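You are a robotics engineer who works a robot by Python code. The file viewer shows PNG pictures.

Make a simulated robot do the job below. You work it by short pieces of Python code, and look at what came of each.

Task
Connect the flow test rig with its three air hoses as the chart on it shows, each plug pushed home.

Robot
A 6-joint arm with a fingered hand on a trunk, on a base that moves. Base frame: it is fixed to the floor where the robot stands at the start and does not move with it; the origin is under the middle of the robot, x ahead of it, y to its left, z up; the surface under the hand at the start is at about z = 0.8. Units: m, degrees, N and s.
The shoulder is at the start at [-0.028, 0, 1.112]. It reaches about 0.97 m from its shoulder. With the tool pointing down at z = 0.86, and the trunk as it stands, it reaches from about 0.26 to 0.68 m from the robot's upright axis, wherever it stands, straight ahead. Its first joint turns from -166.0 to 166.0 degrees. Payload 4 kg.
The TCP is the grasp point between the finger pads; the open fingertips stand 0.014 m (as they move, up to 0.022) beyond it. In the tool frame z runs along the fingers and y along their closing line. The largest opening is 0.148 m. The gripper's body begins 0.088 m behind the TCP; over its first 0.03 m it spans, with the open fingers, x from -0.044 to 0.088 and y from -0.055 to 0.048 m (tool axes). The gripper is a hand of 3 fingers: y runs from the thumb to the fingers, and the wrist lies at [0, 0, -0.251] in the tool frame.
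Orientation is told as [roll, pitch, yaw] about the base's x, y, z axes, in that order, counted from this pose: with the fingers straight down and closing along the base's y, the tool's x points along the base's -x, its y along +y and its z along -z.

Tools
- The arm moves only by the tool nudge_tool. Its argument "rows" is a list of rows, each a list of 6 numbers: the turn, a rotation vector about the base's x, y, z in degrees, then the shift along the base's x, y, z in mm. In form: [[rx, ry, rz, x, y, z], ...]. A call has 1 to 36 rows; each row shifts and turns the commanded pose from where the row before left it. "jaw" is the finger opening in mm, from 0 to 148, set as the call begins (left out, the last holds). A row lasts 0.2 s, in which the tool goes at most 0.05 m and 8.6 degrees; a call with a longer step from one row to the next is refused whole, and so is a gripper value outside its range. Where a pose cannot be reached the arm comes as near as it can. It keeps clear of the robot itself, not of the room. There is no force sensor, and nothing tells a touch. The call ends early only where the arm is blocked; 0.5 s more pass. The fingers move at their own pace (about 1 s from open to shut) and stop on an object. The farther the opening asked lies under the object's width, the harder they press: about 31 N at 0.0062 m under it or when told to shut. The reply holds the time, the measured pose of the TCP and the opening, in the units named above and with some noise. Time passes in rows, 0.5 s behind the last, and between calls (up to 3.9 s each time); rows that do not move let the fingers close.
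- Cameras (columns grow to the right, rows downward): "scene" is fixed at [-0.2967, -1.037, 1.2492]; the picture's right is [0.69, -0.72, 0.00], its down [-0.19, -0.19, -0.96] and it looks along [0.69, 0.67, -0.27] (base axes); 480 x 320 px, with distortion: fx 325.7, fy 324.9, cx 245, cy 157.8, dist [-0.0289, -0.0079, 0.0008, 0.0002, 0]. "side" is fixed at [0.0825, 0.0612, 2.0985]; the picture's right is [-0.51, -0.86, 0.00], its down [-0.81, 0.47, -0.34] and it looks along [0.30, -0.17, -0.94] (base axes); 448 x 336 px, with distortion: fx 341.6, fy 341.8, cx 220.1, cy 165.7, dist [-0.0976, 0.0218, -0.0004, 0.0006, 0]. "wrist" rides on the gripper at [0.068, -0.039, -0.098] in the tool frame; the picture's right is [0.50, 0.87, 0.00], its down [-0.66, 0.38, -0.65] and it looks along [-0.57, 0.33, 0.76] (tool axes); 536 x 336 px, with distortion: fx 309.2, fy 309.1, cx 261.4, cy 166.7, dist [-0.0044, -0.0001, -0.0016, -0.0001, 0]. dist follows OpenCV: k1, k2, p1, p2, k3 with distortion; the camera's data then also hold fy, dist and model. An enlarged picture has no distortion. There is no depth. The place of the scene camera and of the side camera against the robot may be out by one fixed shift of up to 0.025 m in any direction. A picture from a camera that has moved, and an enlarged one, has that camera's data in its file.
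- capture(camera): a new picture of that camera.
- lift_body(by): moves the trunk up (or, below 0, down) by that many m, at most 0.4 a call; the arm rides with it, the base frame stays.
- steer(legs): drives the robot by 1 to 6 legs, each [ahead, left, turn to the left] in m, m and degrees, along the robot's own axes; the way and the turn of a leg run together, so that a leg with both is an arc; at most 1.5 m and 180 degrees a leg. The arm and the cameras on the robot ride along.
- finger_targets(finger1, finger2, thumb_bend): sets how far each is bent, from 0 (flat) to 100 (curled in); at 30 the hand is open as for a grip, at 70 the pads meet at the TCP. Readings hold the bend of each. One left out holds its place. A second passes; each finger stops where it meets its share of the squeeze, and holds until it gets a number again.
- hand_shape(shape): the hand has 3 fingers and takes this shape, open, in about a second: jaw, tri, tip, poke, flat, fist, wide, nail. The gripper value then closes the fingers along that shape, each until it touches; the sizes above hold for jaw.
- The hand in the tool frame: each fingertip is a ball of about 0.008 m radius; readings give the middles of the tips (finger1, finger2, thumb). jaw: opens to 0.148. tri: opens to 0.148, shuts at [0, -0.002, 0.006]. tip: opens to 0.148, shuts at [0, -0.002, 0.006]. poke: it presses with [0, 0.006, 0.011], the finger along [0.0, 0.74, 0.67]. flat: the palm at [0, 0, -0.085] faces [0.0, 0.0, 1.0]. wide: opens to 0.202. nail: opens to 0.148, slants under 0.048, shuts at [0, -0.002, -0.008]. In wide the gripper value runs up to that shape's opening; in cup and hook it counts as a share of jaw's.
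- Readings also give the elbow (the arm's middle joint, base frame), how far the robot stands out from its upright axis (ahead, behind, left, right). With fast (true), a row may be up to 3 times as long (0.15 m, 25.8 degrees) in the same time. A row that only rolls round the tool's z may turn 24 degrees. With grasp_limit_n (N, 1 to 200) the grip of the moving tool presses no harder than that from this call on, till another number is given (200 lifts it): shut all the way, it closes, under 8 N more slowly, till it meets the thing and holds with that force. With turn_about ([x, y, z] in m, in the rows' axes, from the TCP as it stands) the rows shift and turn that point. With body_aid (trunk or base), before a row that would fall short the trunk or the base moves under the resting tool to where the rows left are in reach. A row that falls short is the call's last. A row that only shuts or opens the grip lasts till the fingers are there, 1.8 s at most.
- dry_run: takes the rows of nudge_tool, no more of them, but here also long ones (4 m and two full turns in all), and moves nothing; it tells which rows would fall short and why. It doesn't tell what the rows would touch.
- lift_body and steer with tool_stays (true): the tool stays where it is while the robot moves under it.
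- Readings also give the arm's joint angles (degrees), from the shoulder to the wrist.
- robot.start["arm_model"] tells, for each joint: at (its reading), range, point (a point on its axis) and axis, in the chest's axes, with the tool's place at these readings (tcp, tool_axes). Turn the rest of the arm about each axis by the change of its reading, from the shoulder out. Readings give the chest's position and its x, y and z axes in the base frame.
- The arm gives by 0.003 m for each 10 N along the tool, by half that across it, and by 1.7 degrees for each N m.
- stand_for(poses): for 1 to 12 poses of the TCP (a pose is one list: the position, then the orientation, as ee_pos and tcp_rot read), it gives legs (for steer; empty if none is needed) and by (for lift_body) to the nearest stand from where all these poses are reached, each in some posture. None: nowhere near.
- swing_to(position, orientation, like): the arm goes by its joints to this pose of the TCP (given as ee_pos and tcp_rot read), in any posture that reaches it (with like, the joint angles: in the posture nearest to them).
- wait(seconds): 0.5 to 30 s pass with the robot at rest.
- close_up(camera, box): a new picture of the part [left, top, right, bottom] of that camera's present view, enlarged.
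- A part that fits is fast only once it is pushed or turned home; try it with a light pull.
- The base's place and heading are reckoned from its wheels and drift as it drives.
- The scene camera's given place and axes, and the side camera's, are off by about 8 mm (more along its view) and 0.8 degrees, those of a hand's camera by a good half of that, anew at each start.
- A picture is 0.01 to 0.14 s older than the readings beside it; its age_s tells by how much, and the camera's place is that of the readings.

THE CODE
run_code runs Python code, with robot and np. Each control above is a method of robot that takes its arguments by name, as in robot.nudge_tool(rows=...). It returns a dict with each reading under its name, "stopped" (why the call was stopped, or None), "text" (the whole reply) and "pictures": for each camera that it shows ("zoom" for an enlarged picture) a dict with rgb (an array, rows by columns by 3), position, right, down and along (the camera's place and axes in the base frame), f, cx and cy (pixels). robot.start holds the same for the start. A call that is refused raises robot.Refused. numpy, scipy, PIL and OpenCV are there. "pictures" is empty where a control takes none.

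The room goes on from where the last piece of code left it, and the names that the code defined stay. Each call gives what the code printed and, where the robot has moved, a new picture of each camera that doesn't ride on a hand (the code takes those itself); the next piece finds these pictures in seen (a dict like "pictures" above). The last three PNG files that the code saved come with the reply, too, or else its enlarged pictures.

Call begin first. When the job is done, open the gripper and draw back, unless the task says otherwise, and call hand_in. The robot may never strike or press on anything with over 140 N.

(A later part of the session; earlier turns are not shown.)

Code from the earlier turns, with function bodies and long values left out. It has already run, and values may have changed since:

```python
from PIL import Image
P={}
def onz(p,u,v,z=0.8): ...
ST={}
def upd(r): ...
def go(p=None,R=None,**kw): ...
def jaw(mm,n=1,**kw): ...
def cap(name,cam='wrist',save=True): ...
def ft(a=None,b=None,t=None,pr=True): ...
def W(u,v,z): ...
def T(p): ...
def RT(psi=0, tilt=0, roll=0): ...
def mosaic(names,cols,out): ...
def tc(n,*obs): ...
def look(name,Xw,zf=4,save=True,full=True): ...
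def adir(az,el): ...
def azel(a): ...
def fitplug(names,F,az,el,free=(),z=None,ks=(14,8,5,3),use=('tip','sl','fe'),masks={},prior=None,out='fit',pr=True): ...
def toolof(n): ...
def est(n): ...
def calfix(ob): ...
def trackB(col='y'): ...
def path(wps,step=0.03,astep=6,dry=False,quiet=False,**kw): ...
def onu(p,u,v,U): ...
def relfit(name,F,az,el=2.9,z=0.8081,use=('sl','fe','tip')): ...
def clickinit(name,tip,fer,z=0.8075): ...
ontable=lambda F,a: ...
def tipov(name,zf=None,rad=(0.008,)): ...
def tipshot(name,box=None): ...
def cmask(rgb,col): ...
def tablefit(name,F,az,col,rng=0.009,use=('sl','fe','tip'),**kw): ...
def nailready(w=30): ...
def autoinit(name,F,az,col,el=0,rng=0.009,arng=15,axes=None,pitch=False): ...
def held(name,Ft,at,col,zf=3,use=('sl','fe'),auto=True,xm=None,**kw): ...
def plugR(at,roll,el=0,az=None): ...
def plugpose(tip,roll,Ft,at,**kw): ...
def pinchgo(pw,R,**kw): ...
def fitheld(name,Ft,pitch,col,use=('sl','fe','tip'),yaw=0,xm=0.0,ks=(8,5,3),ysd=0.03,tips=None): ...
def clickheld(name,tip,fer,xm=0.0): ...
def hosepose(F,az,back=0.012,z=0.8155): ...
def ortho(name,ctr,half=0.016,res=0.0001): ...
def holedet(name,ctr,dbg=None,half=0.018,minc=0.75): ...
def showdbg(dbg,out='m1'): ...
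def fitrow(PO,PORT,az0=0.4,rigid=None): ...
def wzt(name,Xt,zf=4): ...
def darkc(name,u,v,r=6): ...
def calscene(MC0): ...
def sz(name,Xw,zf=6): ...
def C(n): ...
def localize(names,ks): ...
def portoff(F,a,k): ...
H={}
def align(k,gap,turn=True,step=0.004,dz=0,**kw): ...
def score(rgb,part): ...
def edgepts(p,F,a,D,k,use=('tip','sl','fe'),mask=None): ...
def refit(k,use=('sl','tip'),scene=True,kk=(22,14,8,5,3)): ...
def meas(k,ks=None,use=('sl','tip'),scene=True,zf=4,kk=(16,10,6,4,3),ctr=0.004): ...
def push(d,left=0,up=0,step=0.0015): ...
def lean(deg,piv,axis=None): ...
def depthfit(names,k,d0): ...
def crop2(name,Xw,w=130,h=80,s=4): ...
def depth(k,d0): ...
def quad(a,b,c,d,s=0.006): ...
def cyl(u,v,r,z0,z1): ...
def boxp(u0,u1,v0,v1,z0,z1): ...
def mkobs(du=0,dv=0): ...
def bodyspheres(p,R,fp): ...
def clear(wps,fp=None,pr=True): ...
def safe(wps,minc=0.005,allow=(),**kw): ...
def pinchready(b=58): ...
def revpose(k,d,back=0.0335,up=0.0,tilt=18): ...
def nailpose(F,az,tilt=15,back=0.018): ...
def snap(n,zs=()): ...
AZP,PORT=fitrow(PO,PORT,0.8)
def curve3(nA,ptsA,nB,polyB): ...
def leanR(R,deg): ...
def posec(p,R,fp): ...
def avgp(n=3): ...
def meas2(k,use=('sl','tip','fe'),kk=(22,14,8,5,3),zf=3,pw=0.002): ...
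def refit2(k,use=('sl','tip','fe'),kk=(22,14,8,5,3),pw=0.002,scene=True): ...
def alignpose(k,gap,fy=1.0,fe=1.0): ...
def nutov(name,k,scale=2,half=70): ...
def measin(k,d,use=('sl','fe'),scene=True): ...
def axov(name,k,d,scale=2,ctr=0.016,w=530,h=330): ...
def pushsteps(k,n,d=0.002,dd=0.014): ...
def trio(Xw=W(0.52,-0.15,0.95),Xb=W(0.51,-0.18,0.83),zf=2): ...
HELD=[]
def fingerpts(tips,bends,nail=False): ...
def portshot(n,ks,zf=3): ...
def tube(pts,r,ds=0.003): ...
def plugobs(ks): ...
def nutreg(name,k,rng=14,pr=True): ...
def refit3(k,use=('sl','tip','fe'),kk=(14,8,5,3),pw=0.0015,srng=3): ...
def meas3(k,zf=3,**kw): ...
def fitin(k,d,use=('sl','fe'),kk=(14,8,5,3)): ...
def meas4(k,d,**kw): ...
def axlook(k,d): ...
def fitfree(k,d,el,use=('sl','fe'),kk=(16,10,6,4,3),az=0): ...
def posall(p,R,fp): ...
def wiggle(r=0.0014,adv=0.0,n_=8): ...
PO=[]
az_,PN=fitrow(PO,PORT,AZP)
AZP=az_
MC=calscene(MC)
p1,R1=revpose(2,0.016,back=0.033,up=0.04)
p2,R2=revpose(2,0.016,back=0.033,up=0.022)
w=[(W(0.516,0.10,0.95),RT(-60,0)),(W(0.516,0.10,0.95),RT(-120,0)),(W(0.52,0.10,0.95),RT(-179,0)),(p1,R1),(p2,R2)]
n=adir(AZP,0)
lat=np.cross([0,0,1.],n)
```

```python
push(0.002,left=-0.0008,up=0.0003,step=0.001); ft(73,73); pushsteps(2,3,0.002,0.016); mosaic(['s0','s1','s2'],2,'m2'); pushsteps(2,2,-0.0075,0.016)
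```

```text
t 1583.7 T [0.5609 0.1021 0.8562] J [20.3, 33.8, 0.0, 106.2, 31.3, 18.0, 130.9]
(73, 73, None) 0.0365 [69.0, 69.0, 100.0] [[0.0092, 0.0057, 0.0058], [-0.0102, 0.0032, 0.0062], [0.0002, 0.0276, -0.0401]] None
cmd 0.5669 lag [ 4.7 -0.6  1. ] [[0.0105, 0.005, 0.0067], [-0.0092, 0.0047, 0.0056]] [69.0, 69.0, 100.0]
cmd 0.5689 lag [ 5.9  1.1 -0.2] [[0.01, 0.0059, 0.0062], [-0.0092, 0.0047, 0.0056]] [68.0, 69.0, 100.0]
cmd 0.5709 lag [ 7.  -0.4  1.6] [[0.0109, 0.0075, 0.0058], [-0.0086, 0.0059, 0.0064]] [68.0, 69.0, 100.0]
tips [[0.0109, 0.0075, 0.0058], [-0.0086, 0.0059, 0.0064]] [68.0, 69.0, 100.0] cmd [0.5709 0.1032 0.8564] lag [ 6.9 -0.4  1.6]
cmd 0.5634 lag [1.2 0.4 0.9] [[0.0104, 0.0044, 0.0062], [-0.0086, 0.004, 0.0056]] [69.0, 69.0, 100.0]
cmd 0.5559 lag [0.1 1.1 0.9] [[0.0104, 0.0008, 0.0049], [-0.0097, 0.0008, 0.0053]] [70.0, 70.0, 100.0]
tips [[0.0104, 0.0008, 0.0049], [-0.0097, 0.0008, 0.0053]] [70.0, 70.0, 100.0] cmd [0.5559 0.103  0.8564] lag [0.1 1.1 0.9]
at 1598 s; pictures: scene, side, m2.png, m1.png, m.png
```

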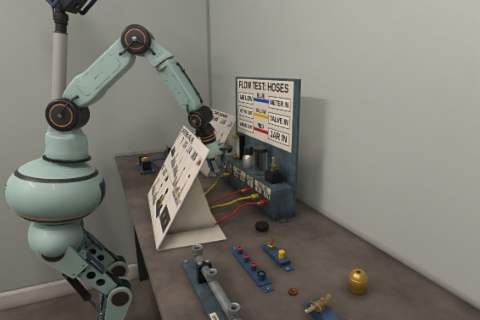

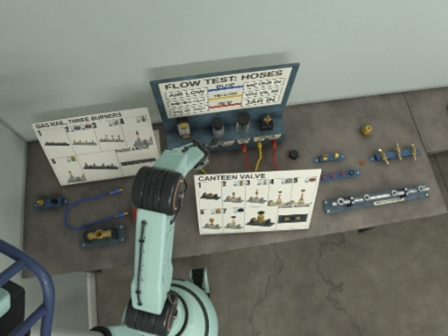

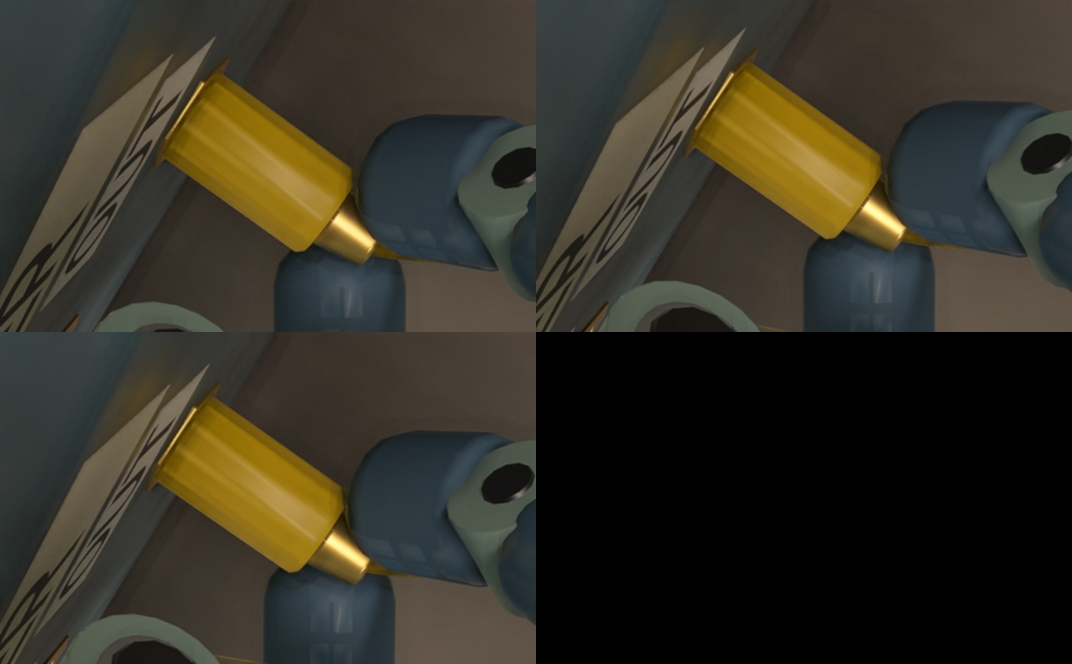

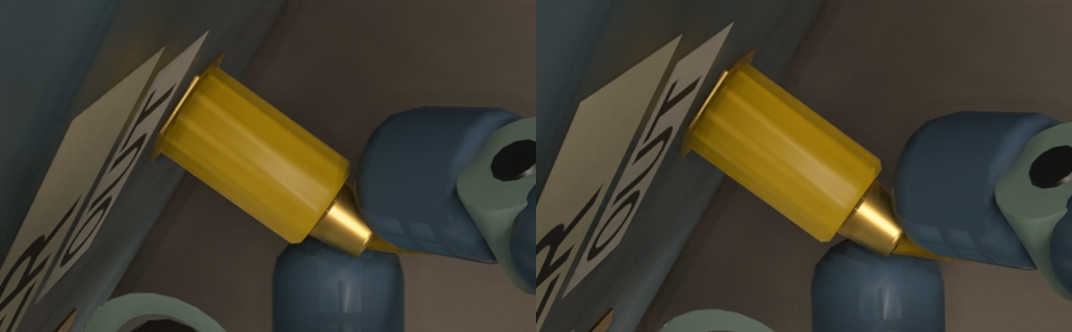

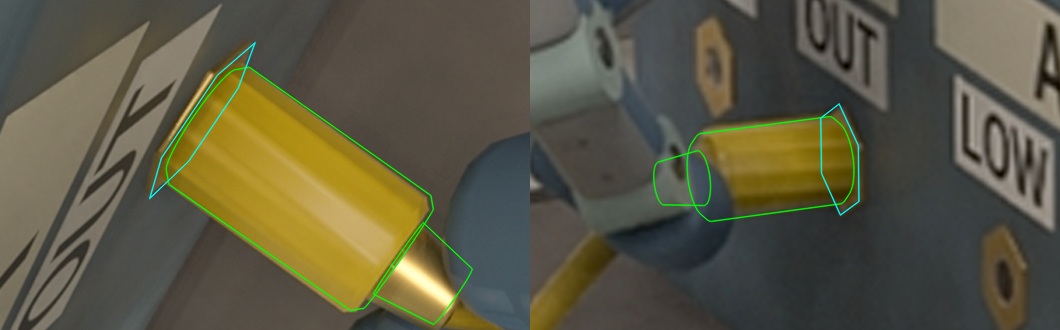

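```python
ft(66,66); ft(62,62)
go(ST['cp']-n*0.002+[0,0,0.04],None,step=0.008)
w=[(W(0.52,0.10,0.95),RT(-179,0)),(W(0.516,0.10,0.95),RT(-120,0)),(W(0.516,0.10,0.95),RT(-60,0)),(W(0.516,0.12,0.96),RT(0,0))]
safe(w,step=0.015,astep=8)
ft(50,50,None); ft(None,None,50); jaw(40,2)
COL='b'
safe([(W(0.49,0.25,0.96),RT(0,0)),(W(0.47,0.45,0.93),RT(0,0))],step=0.025)
upd(robot.wait(seconds=0.5)); cap('b0',save=False); look('b1',W(0.488,0.46,0.807),3,save=False); look('b2',W(0.385,0.45,0.807),3,save=False); mosaic(['b0','b1','b2'],2,'m')
```

```text
(66, 66, None) 0.036 [66.0, 66.0, 100.0] [[0.0142, 0.0071, 0.007], [-0.0144, 0.008, 0.0059], [0.0004, 0.028, -0.0377]] None
(62, 62, None) 0.0359 [62.0, 62.0, 99.0] [[0.0195, 0.0109, 0.0062], [-0.0201, 0.011, 0.0056], [0.0004, 0.028, -0.0377]] None
t 1601.5 T [0.5553 0.1014 0.8955] J [21.0, 28.5, 0.0, 107.8, 27.2, 21.3, 134.7]
clearance mm {'shelf': (14, 'camera')}
every row is in reach
t 1607.7 T [0.5149 0.1172 0.9597] J [18.0, 23.8, 0.0, 99.6, 3.3, 48.6, -20.0]
(50, 50, None) 0.0438 [50.0, 50.0, 100.0] [[0.0391, 0.0227, 0.0058], [-0.039, 0.023, 0.0052], [0.0004, 0.028, -0.0377]] None
(None, None, 50) 0.0528 [50.0, 50.0, 55.0] [[0.0391, 0.0227, 0.0058], [-0.039, 0.023, 0.0052], [-0.0003, -0.0328, 0.0053]] None
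every row is in reach
t 1614.2 T [0.4704 0.4503 0.9309] J [-22.6, 23.0, 0.0, 107.6, -5.2, 41.9, 26.5]
at 1615 s; pictures: scene, side, m.png
```

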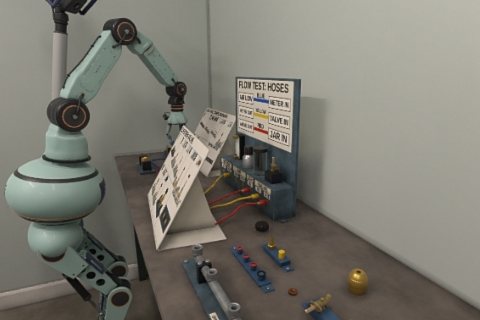

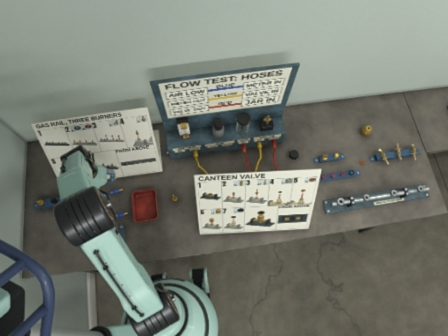

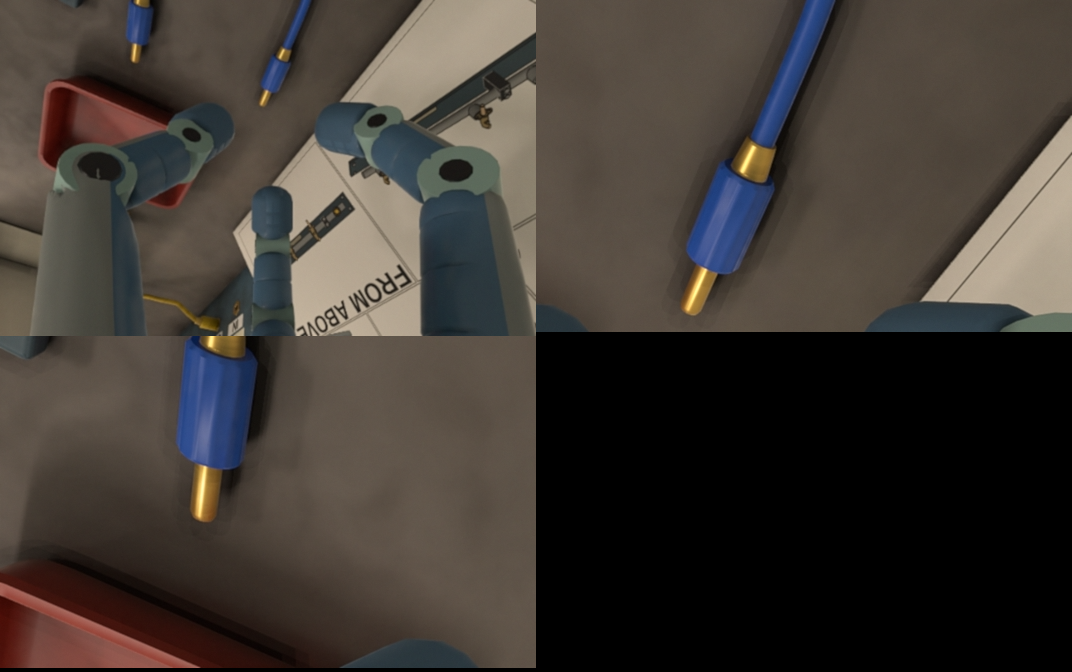

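```python
F0,az0=clickinit('b1',(691-536,310),(764-536,142)); print(T(F0),az0)
FA,aA,_=fitplug(['b1'],F0,az0,0,use=('sl','fe','tip'),prior=lambda F,a:ontable(F,a)+[a[2]/0.01],ks=(10,6,4,3),out=None)
t=onz(C('b2'),204,515-336,0.8075); f=onz(C('b2'),218,352-336,0.8075); a=(t-f)/np.linalg.norm(t-f)
FB,aB,_=fitplug(['b2'],t-a*0.015,azel(a)[0],0,use=('sl','tip'),prior=lambda F,a:ontable(F,a)+[a[2]/0.01],ks=(10,6,4,3),out=None)
mosaic(['o_b1','o_b2'],2,'m')
c=C('b0'); print('gas edge',T(onz(c,422,0)),T(onz(c,234,232)))
print('tray',T(onz(c,48,84,0.825)),T(onz(c,90,77,0.825)),T(onz(c,42,155,0.825)),T(onz(c,175,207,0.825)))
r=robot.close_up(camera='side',box=[20,160,200,280]); Image.fromarray(r['pictures']['zoom']['rgb']).save('s1.png')
```

```text
[0.4828 0.4257 0.8075] -80.9941107643546
F [0.4824 0.425  0.8073] az,el [-81.18   0.05] med 0.32 {}
F [0.3835 0.4093 0.8073] az,el [-80.58  -0.22] med 0.39 {}
gas edge [0.5402 0.5276 0.8   ] [0.5446 0.2385 0.8   ]
tray [0.3393 0.3553 0.825 ] [0.3645 0.3761 0.825 ] [0.3416 0.2811 0.825 ] [0.4628 0.2754 0.825 ]
at 1615 s; pictures: m.png, s1.png
```

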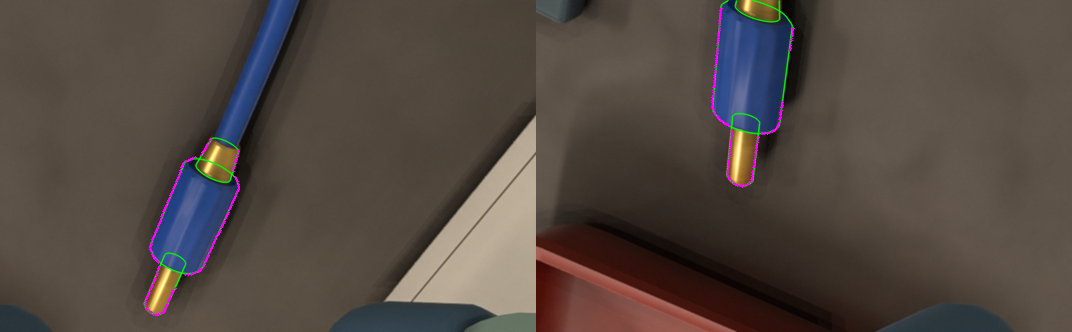

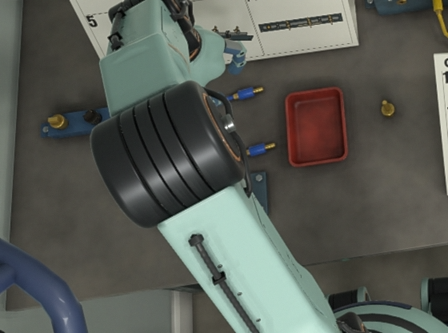

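```python
jaw(22,2)
p_,R_=hosepose(FA,azel(aA)[0],back=0.012)
safe([(p_+[0,0,0.025],R_)],step=0.015)
upd(robot.wait(seconds=0.5)); look('h0',FA-aA*0.012,3,save=False)
FA,aA,_=fitplug(['h0'],FA,azel(aA)[0],0,use=('sl','fe','tip'),prior=lambda F,a:ontable(F,a)+[a[2]/0.01],ks=(16,10,6,4,3),out=None)
mosaic(['h0_f','o_h0'],2,'m'); print(T(avgp(2)-ST['cp']))
```

```text
every row is in reach
t 1617.9 T [0.4769 0.4667 0.8415] J [-23.5, 34.4, 0.0, 105.8, -6.3, 32.6, 19.8]
F [0.4837 0.4255 0.8074] az,el [-80.97   0.26] med 0.25 {}
[-0.0009 -0.0023  0.0015]
at 1619 s; pictures: scene, side, m.png
```

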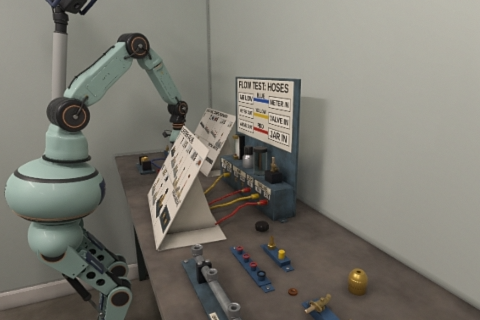

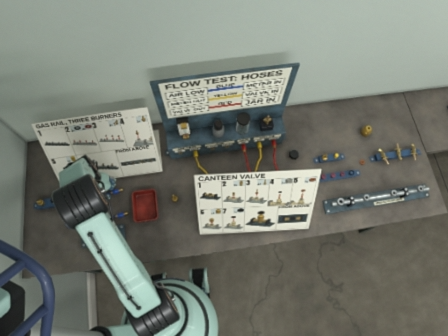

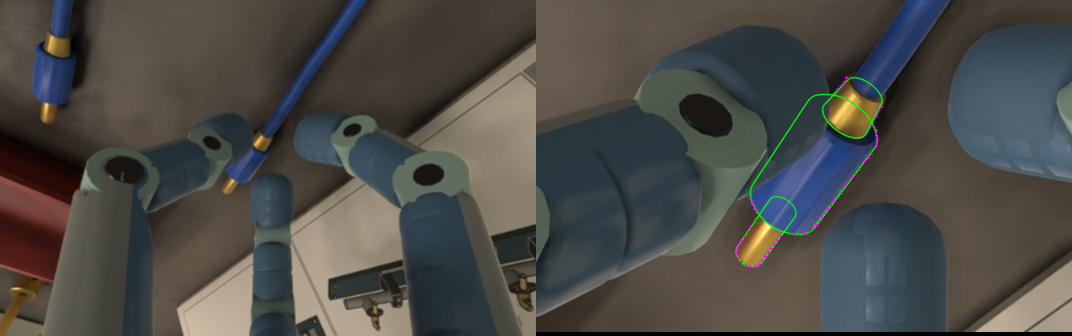

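```python
e=avgp(2)-ST['cp']
p_,R_=hosepose(FA,azel(aA)[0],back=0.012,z=0.815)
go(p_-e+[0,0,0.01],R_,step=0.005); go(p_-e,R_,step=0.003); e2=avgp(2)-p_; print(T(e2))
wzt('g0',[-0.03,0,0.008],3)
jaw(1.5,4,grasp_limit_n=20); upd(robot.wait(seconds=0.5)); print(ST['r']['fingertips'],ST['r']['gripper_width'],ST['r']['bend'])
wzt('g1',[-0.03,0,0.008],3)
go(ST['cp']+[0,0,0.03],None,step=0.005); upd(robot.wait(seconds=1))
wzt('g2',[-0.03,0,0.008],3); print(ST['r']['fingertips'],ST['r']['gripper_width'],ST['r']['bend'])
mosaic(['g0','g1','g2','g2_f'],2,'m')
```

```text
t 1621.6 T [0.4806 0.4688 0.8237] J [-23.4, 36.9, 0.0, 104.7, -6.5, 31.1, 20.1]
t 1622.7 T [0.4805 0.4701 0.814 ] J [-23.4, 38.1, 0.0, 104.5, -6.7, 30.2, 20.2]
[ 0.0019  0.001  -0.001 ]
[[0.006, 0.0057, 0.0051], [-0.0028, 0.0051, 0.0054], [0.0003, -0.0116, 0.0061]] 0.0013 [70.0, 71.0, 69.0]
t 1627.8 T [0.4796 0.4694 0.8445] J [-23.7, 34.3, 0.0, 105.2, -6.2, 33.1, 19.6]
[[0.0076, 0.006, 0.0055], [-0.0028, 0.0051, 0.0054], [-0.0001, -0.012, 0.0078]] 0.0009 [70.0, 71.0, 69.0]
at 1629 s; pictures: scene, side, m.png
```

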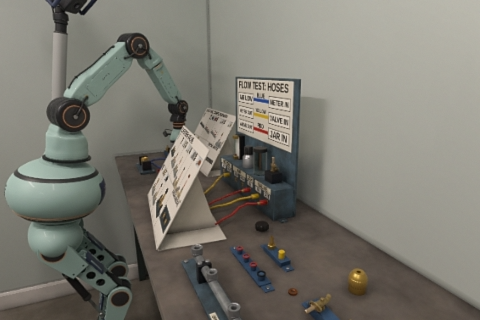

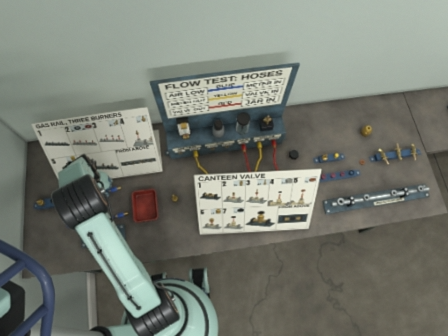

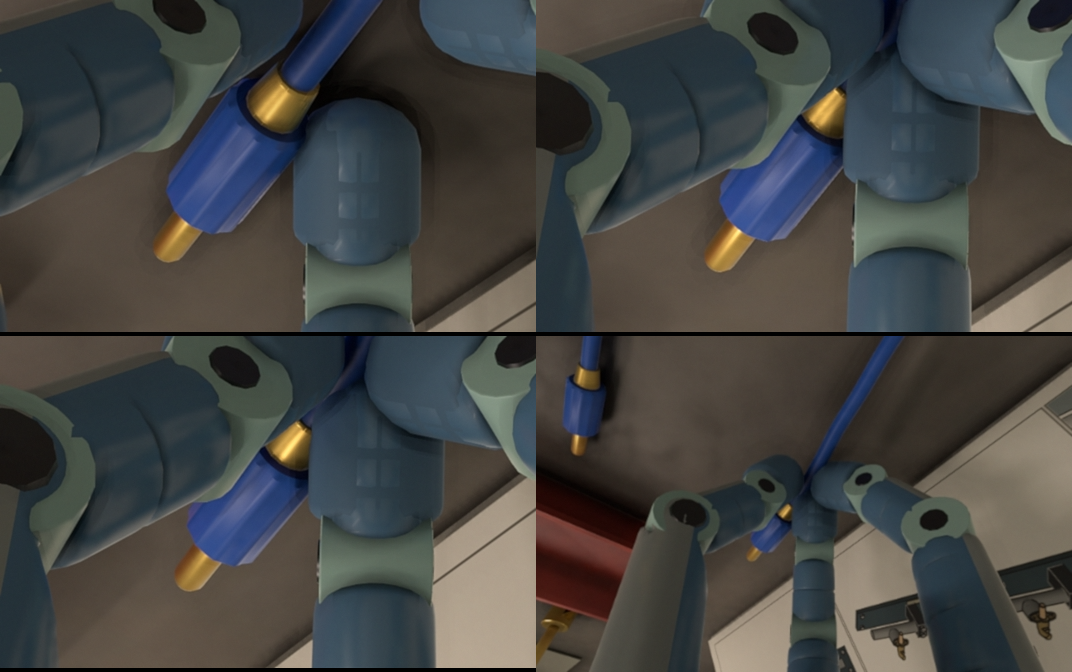

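```python
tp,tR=toolof('g2'); F,a,_=fitplug(['g2'],tp+tR@np.array([-0.044,-0.001,0.009]),-81,-3,use=('sl','fe','tip'),ks=(14,8,5,3),out=None,prior=lambda F_,a_:(F_-a_*0.032-(tp+tR@np.array([-0.012,-0.002,0.008])))/0.002)
H.update(F=tR.T@(F-tp),a=tR.T@a,Fw=F,aw=a); print(H['F'],H['a'])
HELD[:]=[tuple(H['F']+H['a']*s)+(r_,) for s,r_ in((0.013,0.003),(0.005,0.003),(-0.006,0.0075),(-0.018,0.0075))]
def sidez(name,box=[50,120,230,255]):
    r=robot.close_up(camera='side',box=box); P[name]=r['pictures']['zoom']
safe([(W(0.483,0.46,0.90),RT(9,0)),(W(0.492,0.36,0.91),RT(15,0))],step=0.012); sidez('s1')
safe([(W(0.497,0.27,0.91),RT(25,0))],step=0.012); sidez('s2'); cap('s3',save=False)
mosaic(['s1','s2','s3','o_g2'],2,'m')
```

```text
F [0.4838 0.4254 0.834 ] az,el [-80.31  -1.63] med 0.41 {}
[-0.0441 -0.0019  0.0112] [-0.9995  0.0106  0.0297]
every row is in reach
t 1632.2 T [0.4919 0.3587 0.9096] J [-10.7, 24.3, 0.0, 109.1, -2.3, 38.5, -2.7]
every row is in reach
t 1634.5 T [0.4978 0.2662 0.9086] J [0.6, 23.8, 0.0, 109.8, -0.1, 38.0, -25.7]
at 1634 s; pictures: scene, side, m.png
```

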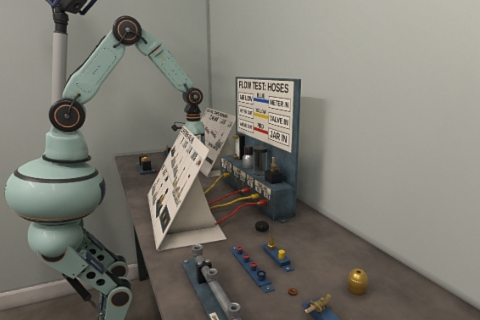

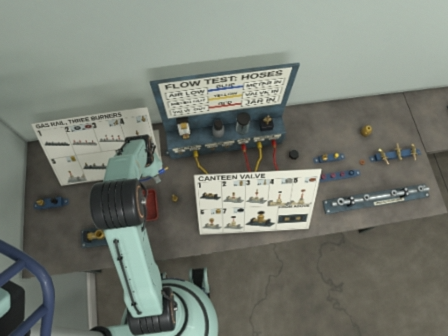

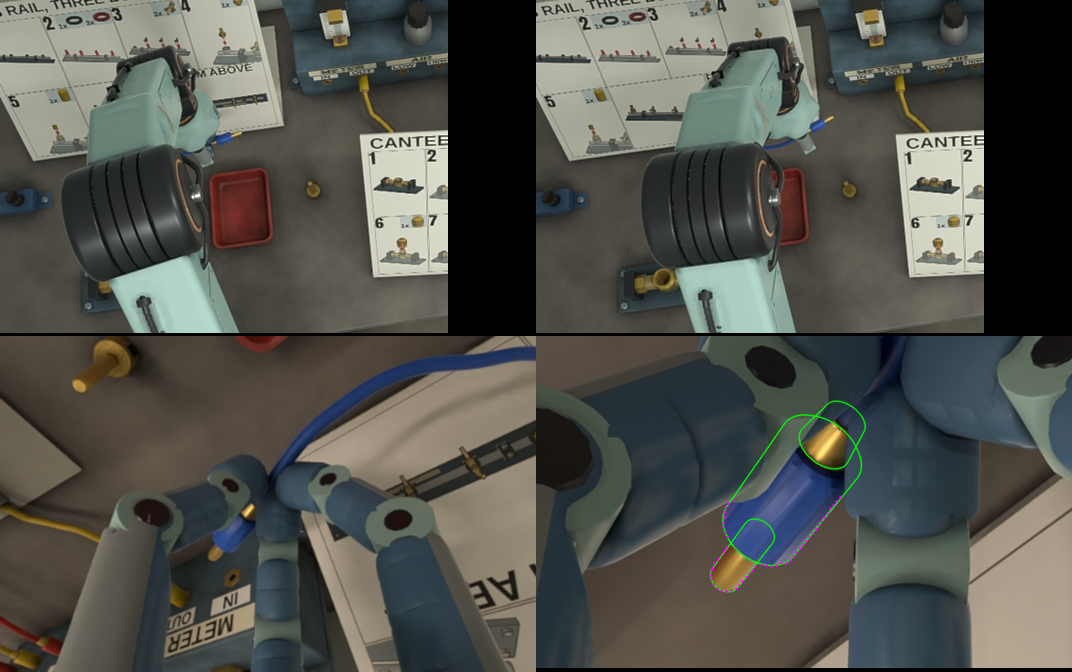

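```python
safe([(W(0.51,0.21,0.90),RT(50,0))],step=0.01,astep=4); sidez('s1'); cap('s3',save=False)
safe([(W(0.512,0.17,0.885),RT(80,0))],step=0.01,astep=4); upd(robot.wait(seconds=0.5)); sidez('s2'); cap('s4',save=False)
print(ST['r']['fingertips'],ST['r']['bend'])
mosaic(['s1','s2','s3','s4'],2,'m')
```

```text
every row is in reach
t 1636.5 T [0.5116 0.2084 0.9013] J [7.4, 26.8, 0.0, 105.9, 1.4, 39.2, -58.5]
clearance mm {'rig': (22, 'finger')}
every row is in reach
t 1638.5 T [0.5136 0.169  0.886 ] J [12.0, 29.3, 0.0, 104.7, 2.8, 37.8, -93.8]
[[0.0059, 0.0054, 0.0058], [-0.0028, 0.0051, 0.0054], [-0.0001, -0.012, 0.0078]] [70.0, 71.0, 69.0]
at 1639 s; pictures: scene, side, m.png
```

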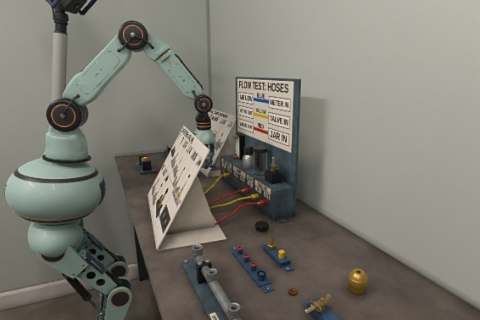

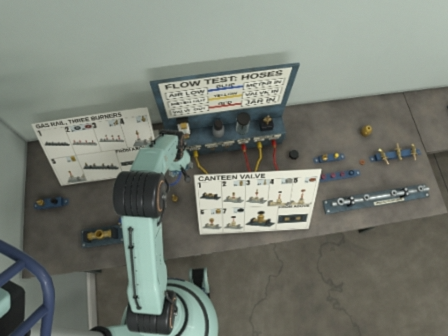

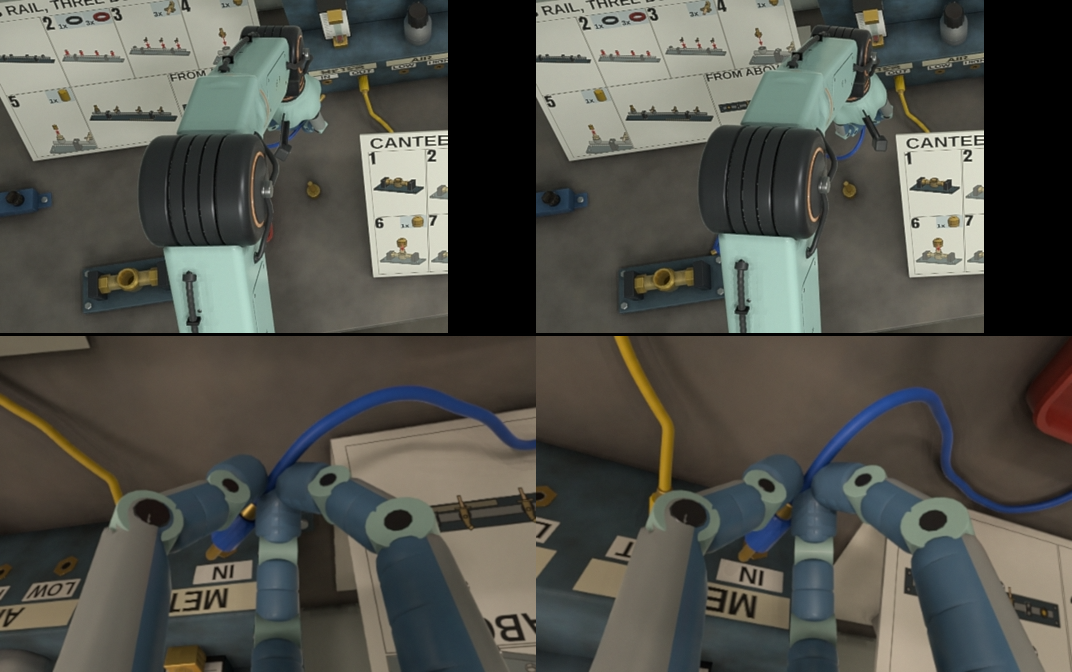

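```python
wzt('h0',H['F'],3); tp,tR=toolof('h0'); 
F,a,_=fitplug(['h0'],tp+tR@H['F'],*azel(tR@H['a']),use=('sl','fe','tip'),ks=(14,8,5,3),out='m2',prior=lambda F_,a_:(F_-a_*0.032-(tp+tR@np.array([-0.012,-0.002,0.0095])))/0.0015)
H.update(F=tR.T@(F-tp),a=tR.T@a,Fw=F,aw=a); print(H['F'],H['a'])
p1,R1=alignpose(1,0.02); print(T(p1),T(R1[:,2]),T(R1[:,1])); safe([(p1,R1)],step=0.006,astep=3)
meas3(1,use=('sl','tip'))
```

```text
F [0.5709 0.1609 0.8618] az,el [-6.78 -3.11] med 0.96 {}
[-0.0587  0.0035  0.0251] [-0.9969  0.0533  0.058 ]
[0.4943 0.1617 0.8708] [ 0.0542  0.0006 -0.9985] [0.0449 0.999  0.0031]
clearance mm {'sign': (14, 'camera')}
every row is in reach
t 1640.6 T [0.4926 0.1595 0.8706] J [13.8, 28.3, 0.0, 110.8, 5.2, 30.2, -105.3]
h0 shift [0.22 4.2  3.8 ]
h1 shift [ 0.13 -0.8   0.2 ]
in tool [-57.2  -1.7  21.8] [-0.99  -0.119 -0.076] [[0.0059, 0.0054, 0.0058], [-0.0029, 0.0044, 0.0063], [-0.0001, -0.012, 0.0078]] [70.0, 71.0, 69.0]
gap 22.6 mm; tip off axis: left -7.88 up 3.97 mm; az -10.2 el 7.2
at 1641 s; pictures: scene, side, m2.png, m1.png, m.png
```

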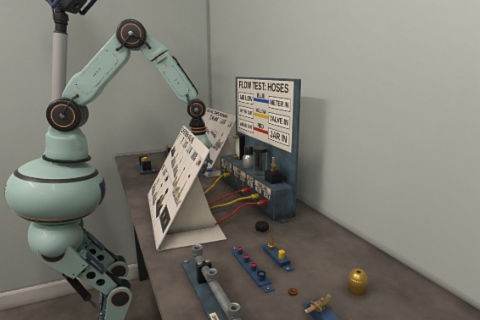

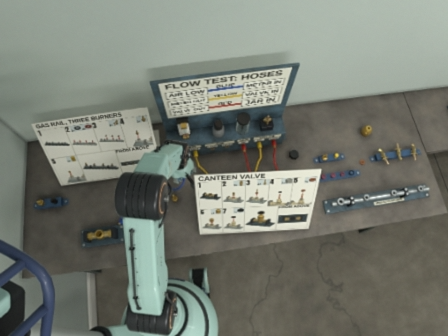

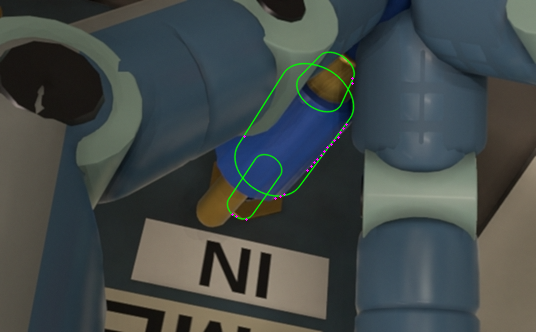

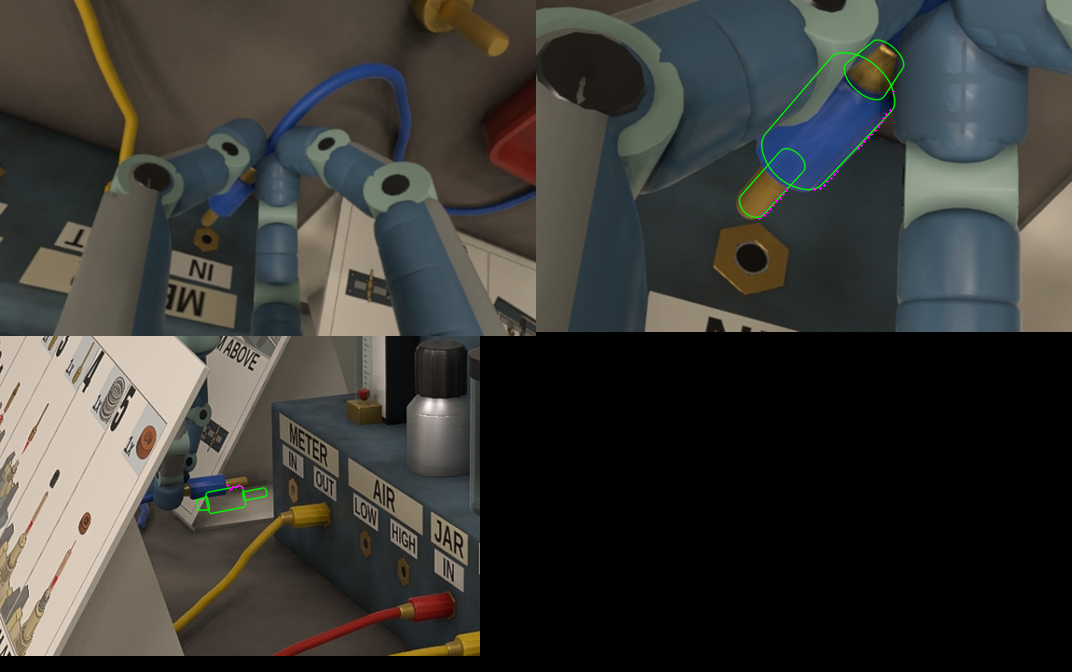

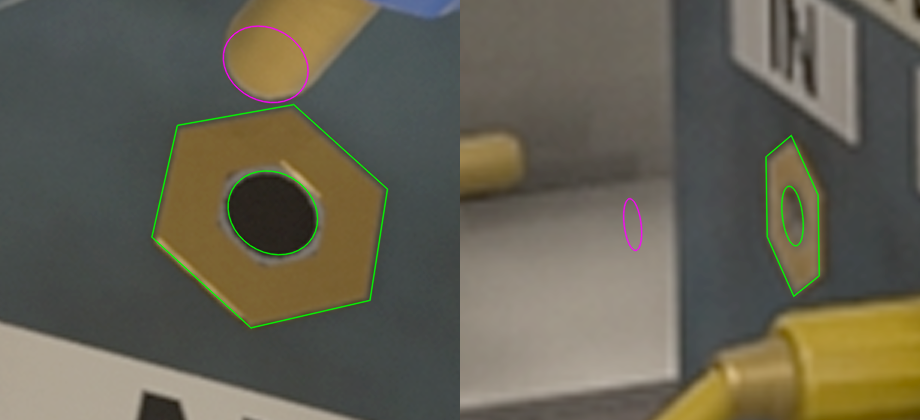

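```python
tp,tR=toolof('h0')
tip=tc('tip',('h0',220,203),('h1',246,145))
fer=tp+tR@np.array([-0.012,-0.002,0.0095]); a0=(tip-fer); print(np.linalg.norm(a0)); a0/=np.linalg.norm(a0); print(azel(a0))
F,a,_=fitplug(['h0','h1'],tip-a0*0.0155,*azel(a0),use=('sl','tip','fe'),ks=(8,5,3))
H.update(F=tR.T@(F-tp),a=tR.T@a,Fw=F,aw=a); print(H['F'],H['a'],'ferrule end',H['F']-H['a']*0.032); portoff(F,a,1)
```

```text
tip [0.5533 0.15   0.8646] [0.0001, 0.0001]
0.046956927011460856
(np.float64(-8.518262131809076), np.float64(2.2343136500128393))
F [0.5382 0.1507 0.8645] az,el [-7.08  3.79] med 0.33 {}
[-0.0436 -0.0067  0.0094] [-0.9969 -0.0769 -0.0158] ferrule end [-0.0117 -0.0043  0.0099]
gap 36.9 mm; tip off axis: left -11.42 up 14.72 mm; az -7.7 el 3.8
at 1641 s; pictures: fit.png
```

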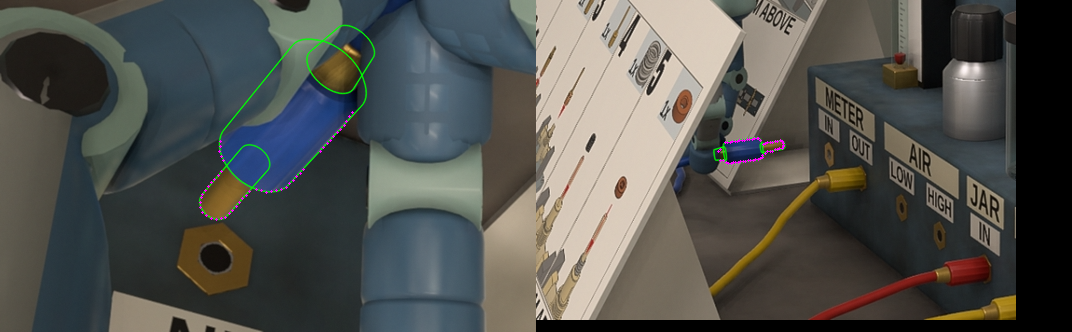

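```python
HELD[:]=[]
p1,R1=alignpose(1,0.010,1,0.5); print(T(p1),T(R1[:,2]),T(R1[:,1])); safe([(p1,R1)],step=0.005,astep=3)
meas3(1,use=('sl','tip'),kk=(8,5,3)); clear([(ST['cp']+n*0.021,None)])
```

```text
[0.5204 0.1653 0.8581] [ 0.0206  0.0075 -0.9998] [-0.0897  0.996   0.0056]
clearance mm {'sign': (22, 'camera')}
every row is in reach
t 1642.8 T [0.5209 0.1646 0.8581] J [12.5, 33.0, 0.0, 103.5, 4.3, 34.6, -111.2]
h0 shift [0.18 5.   1.4 ]
h1 shift [ 0.13 -0.8   0.2 ]
in tool [-42.6  -7.    8.3] [-0.998 -0.063 -0.008] [[0.0059, 0.0054, 0.0058], [-0.0029, 0.0044, 0.0063], [-0.0001, -0.0134, 0.0069]] [70.0, 71.0, 69.0]
gap 10.6 mm; tip off axis: left 1.27 up 0.57 mm; az 1.0 el 1.5
clearance mm {'rig': (6, 'finger'), 'shelf': (24, 'palm'), 'plugs': (21, 'finger')}
at 1643 s; pictures: scene, side, m1.png, m.png
```

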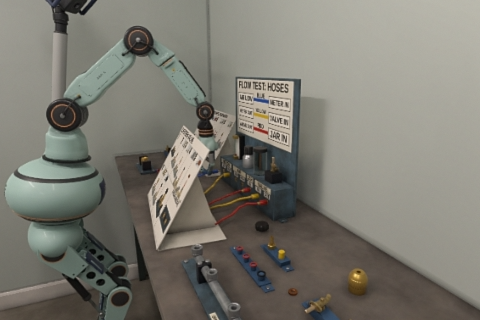

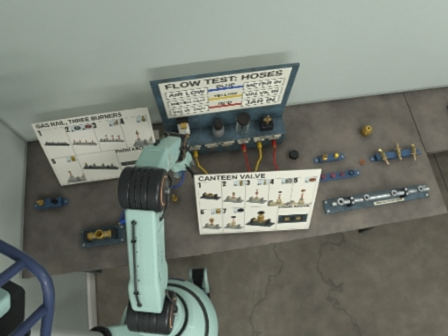

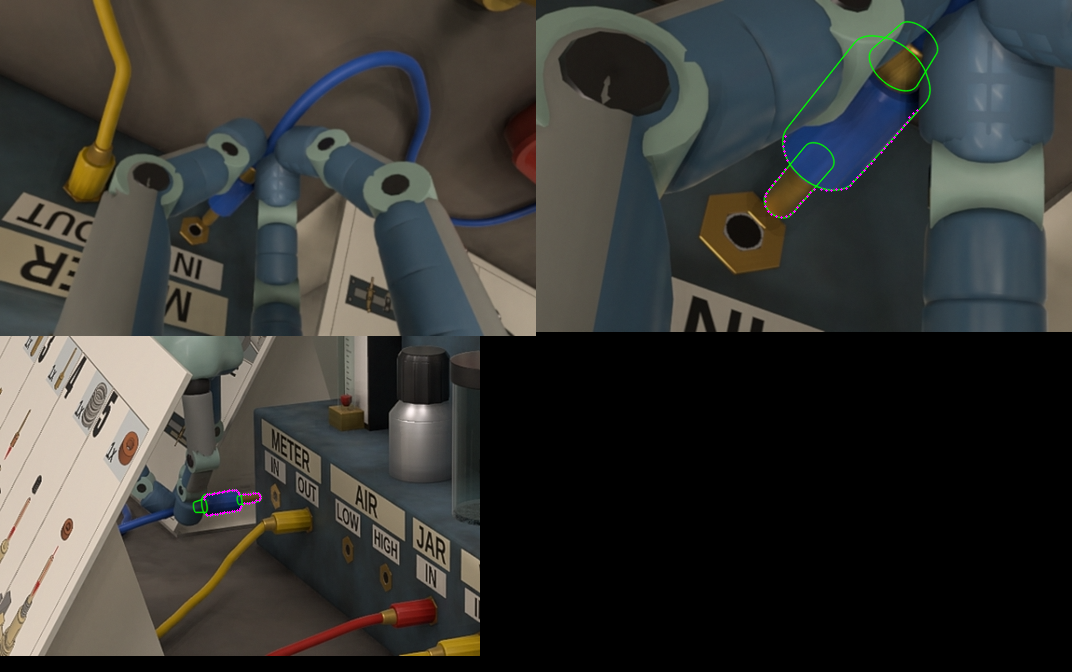

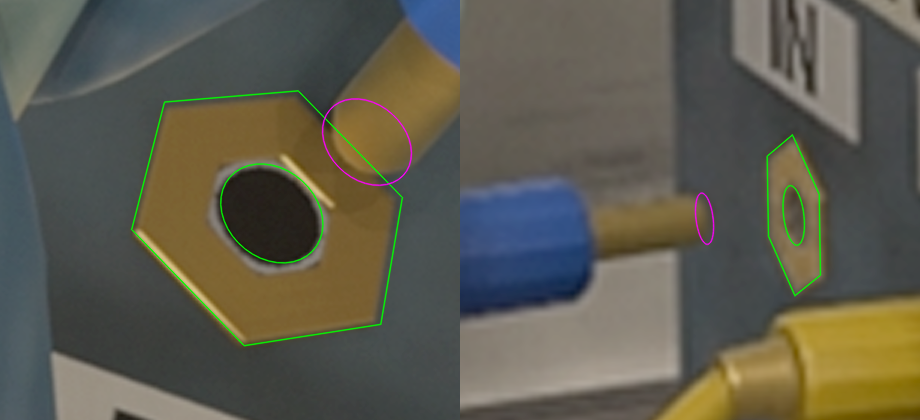

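```python
p1,R1=alignpose(1,0.0025,0,0); go(p1,R1,step=0.002); meas3(1,use=('sl','tip'),kk=(8,5,3))
```

```text
t 1644.7 T [0.5301 0.1641 0.8586] J [12.5, 33.8, 0.0, 101.7, 4.2, 35.6, -111.0]
h0 shift [0.18 5.8  1.8 ]
h1 shift [ 0.11 -0.8  -0.  ]
in tool [-42.9  -7.    8.7] [-0.998 -0.063 -0.007] [[0.0059, 0.0054, 0.0058], [-0.0029, 0.0044, 0.0063], [-0.0001, -0.0134, 0.0069]] [70.0, 71.0, 69.0]
gap 2.5 mm; tip off axis: left -0.46 up 1.01 mm; az 1.1 el 1.6
at 1645 s; pictures: scene, side, m1.png, m.png
```

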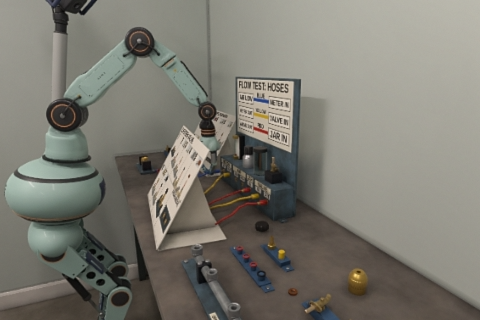

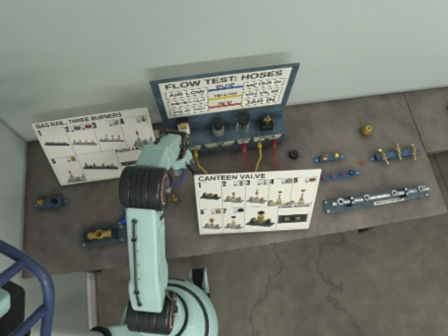

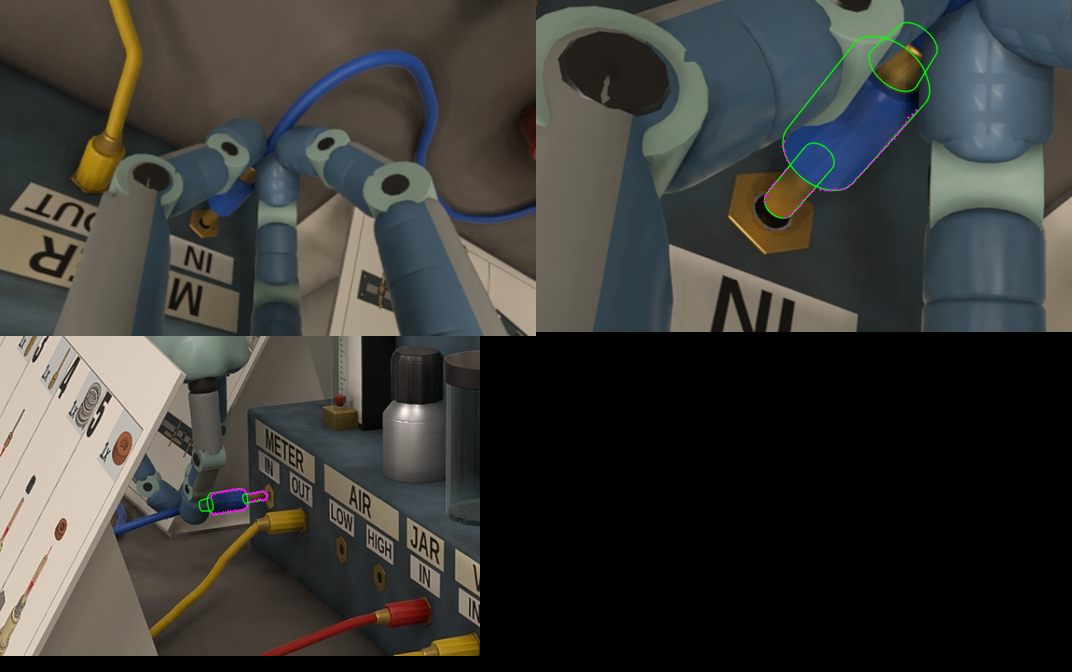

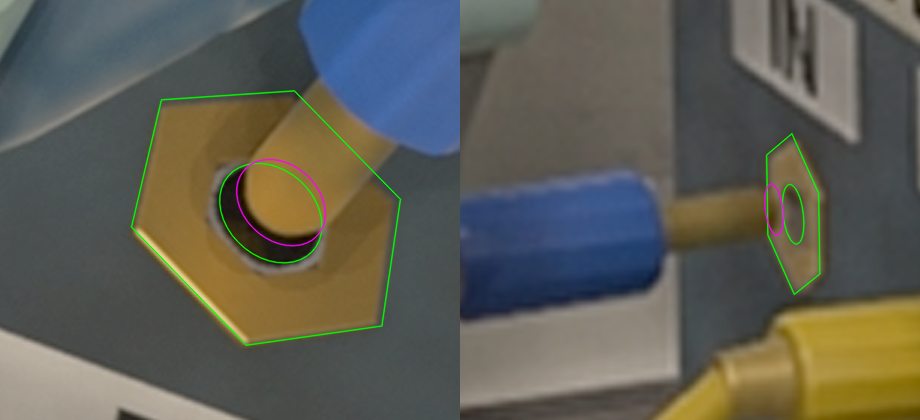

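```python
push(0.001,left=0.0004,up=-0.0008,step=0.0008); push(0.007,step=0.001); d=meas4(1,0.005)
```

```text
t 1645.7 T [0.5305 0.164  0.8577] J [12.4, 34.0, 0.0, 101.4, 4.2, 35.6, -110.9]
t 1647.5 T [0.5364 0.1642 0.8575] J [12.3, 34.6, 0.0, 100.2, 4.1, 36.3, -110.7]
h0 shift [0.17 2.4  2.6 ]
h1 shift [ 0.12 -0.6  -0.  ]
depth 4.1 az 1.2 el 1.6 in tool [-42.3  -6.4   8.4] [[0.0059, 0.0054, 0.0058], [-0.0029, 0.0044, 0.0063]]
at 1648 s; pictures: scene, side, m.png
```

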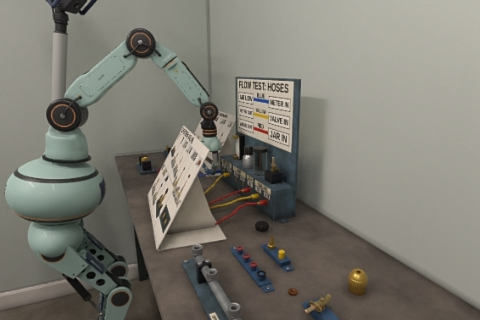

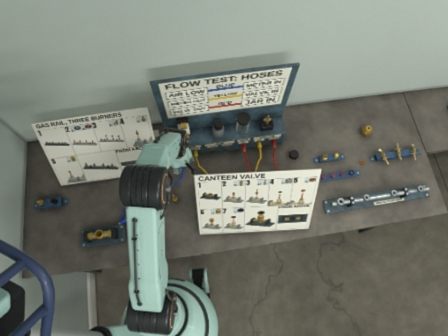

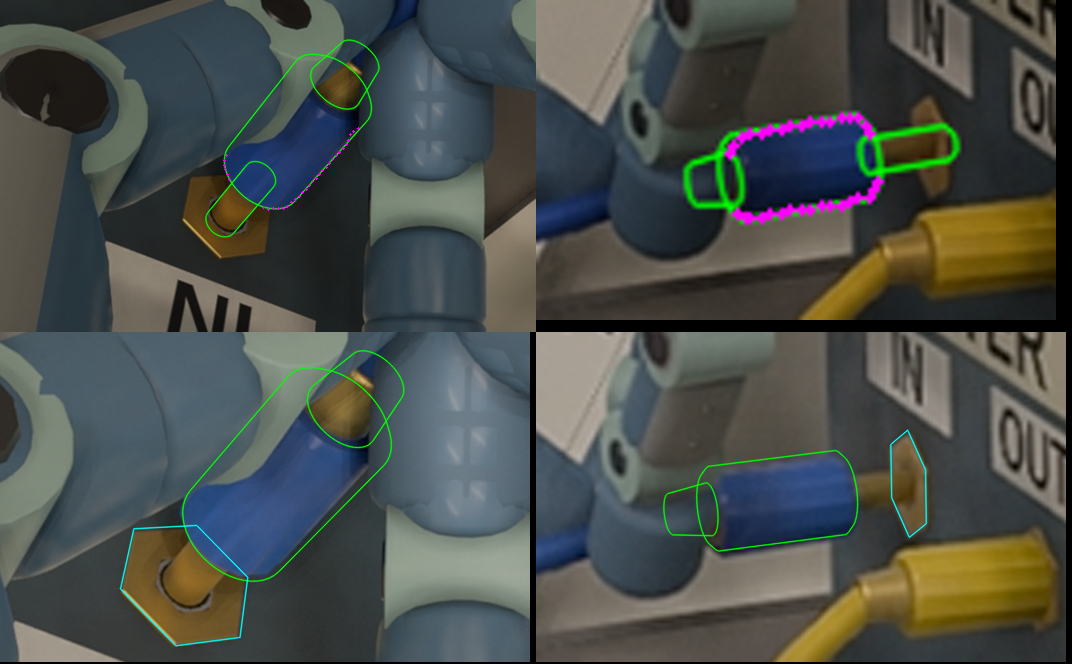

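```python
push(0.002,left=0.0005,up=0.0007,step=0.001); lean(4,[-0.008,-0.003,0.0085]); wiggle(0.001,0.002); d=meas4(1,0.007); print('lag',T(ST['cp']-avgp(2))*1000, ST['r']['fingertips'],ST['r']['bend']); clear([(ST['cp']+n*0.004,None)])
```

```text
t 1649.1 T [0.5387 0.1626 0.8578] J [12.2, 34.9, 0.0, 99.5, 4.0, 36.7, -110.6]
t 1650.2 T [0.5374 0.1619 0.8581] J [12.8, 33.1, 0.0, 103.9, 7.1, 30.1, -113.7]
tool z [ 0.0903  0.0083 -0.9959]
t 1654.3 T [0.541  0.1616 0.8568] J [12.8, 33.3, 0.0, 103.3, 7.0, 30.5, -113.6]
h0 shift [0.12 5.2  3.8 ]
h1 shift [ 0.12 -0.8  -0.  ]
depth 8.0 az 1.1 el 0.7 in tool [-42.   -5.5  12.3] [[0.0056, 0.005, 0.0056], [-0.0023, 0.0042, 0.0066]]
lag [-1.0656  3.5258  0.0205] [[0.0056, 0.005, 0.0056], [-0.0023, 0.0042, 0.0066], [0.0009, -0.0108, 0.0071]] [70.0, 71.0, 69.0]
clearance mm {'rig': (7, 'finger'), 'plugs': (22, 'finger')}
at 1656 s; pictures: scene, side, m.png
```

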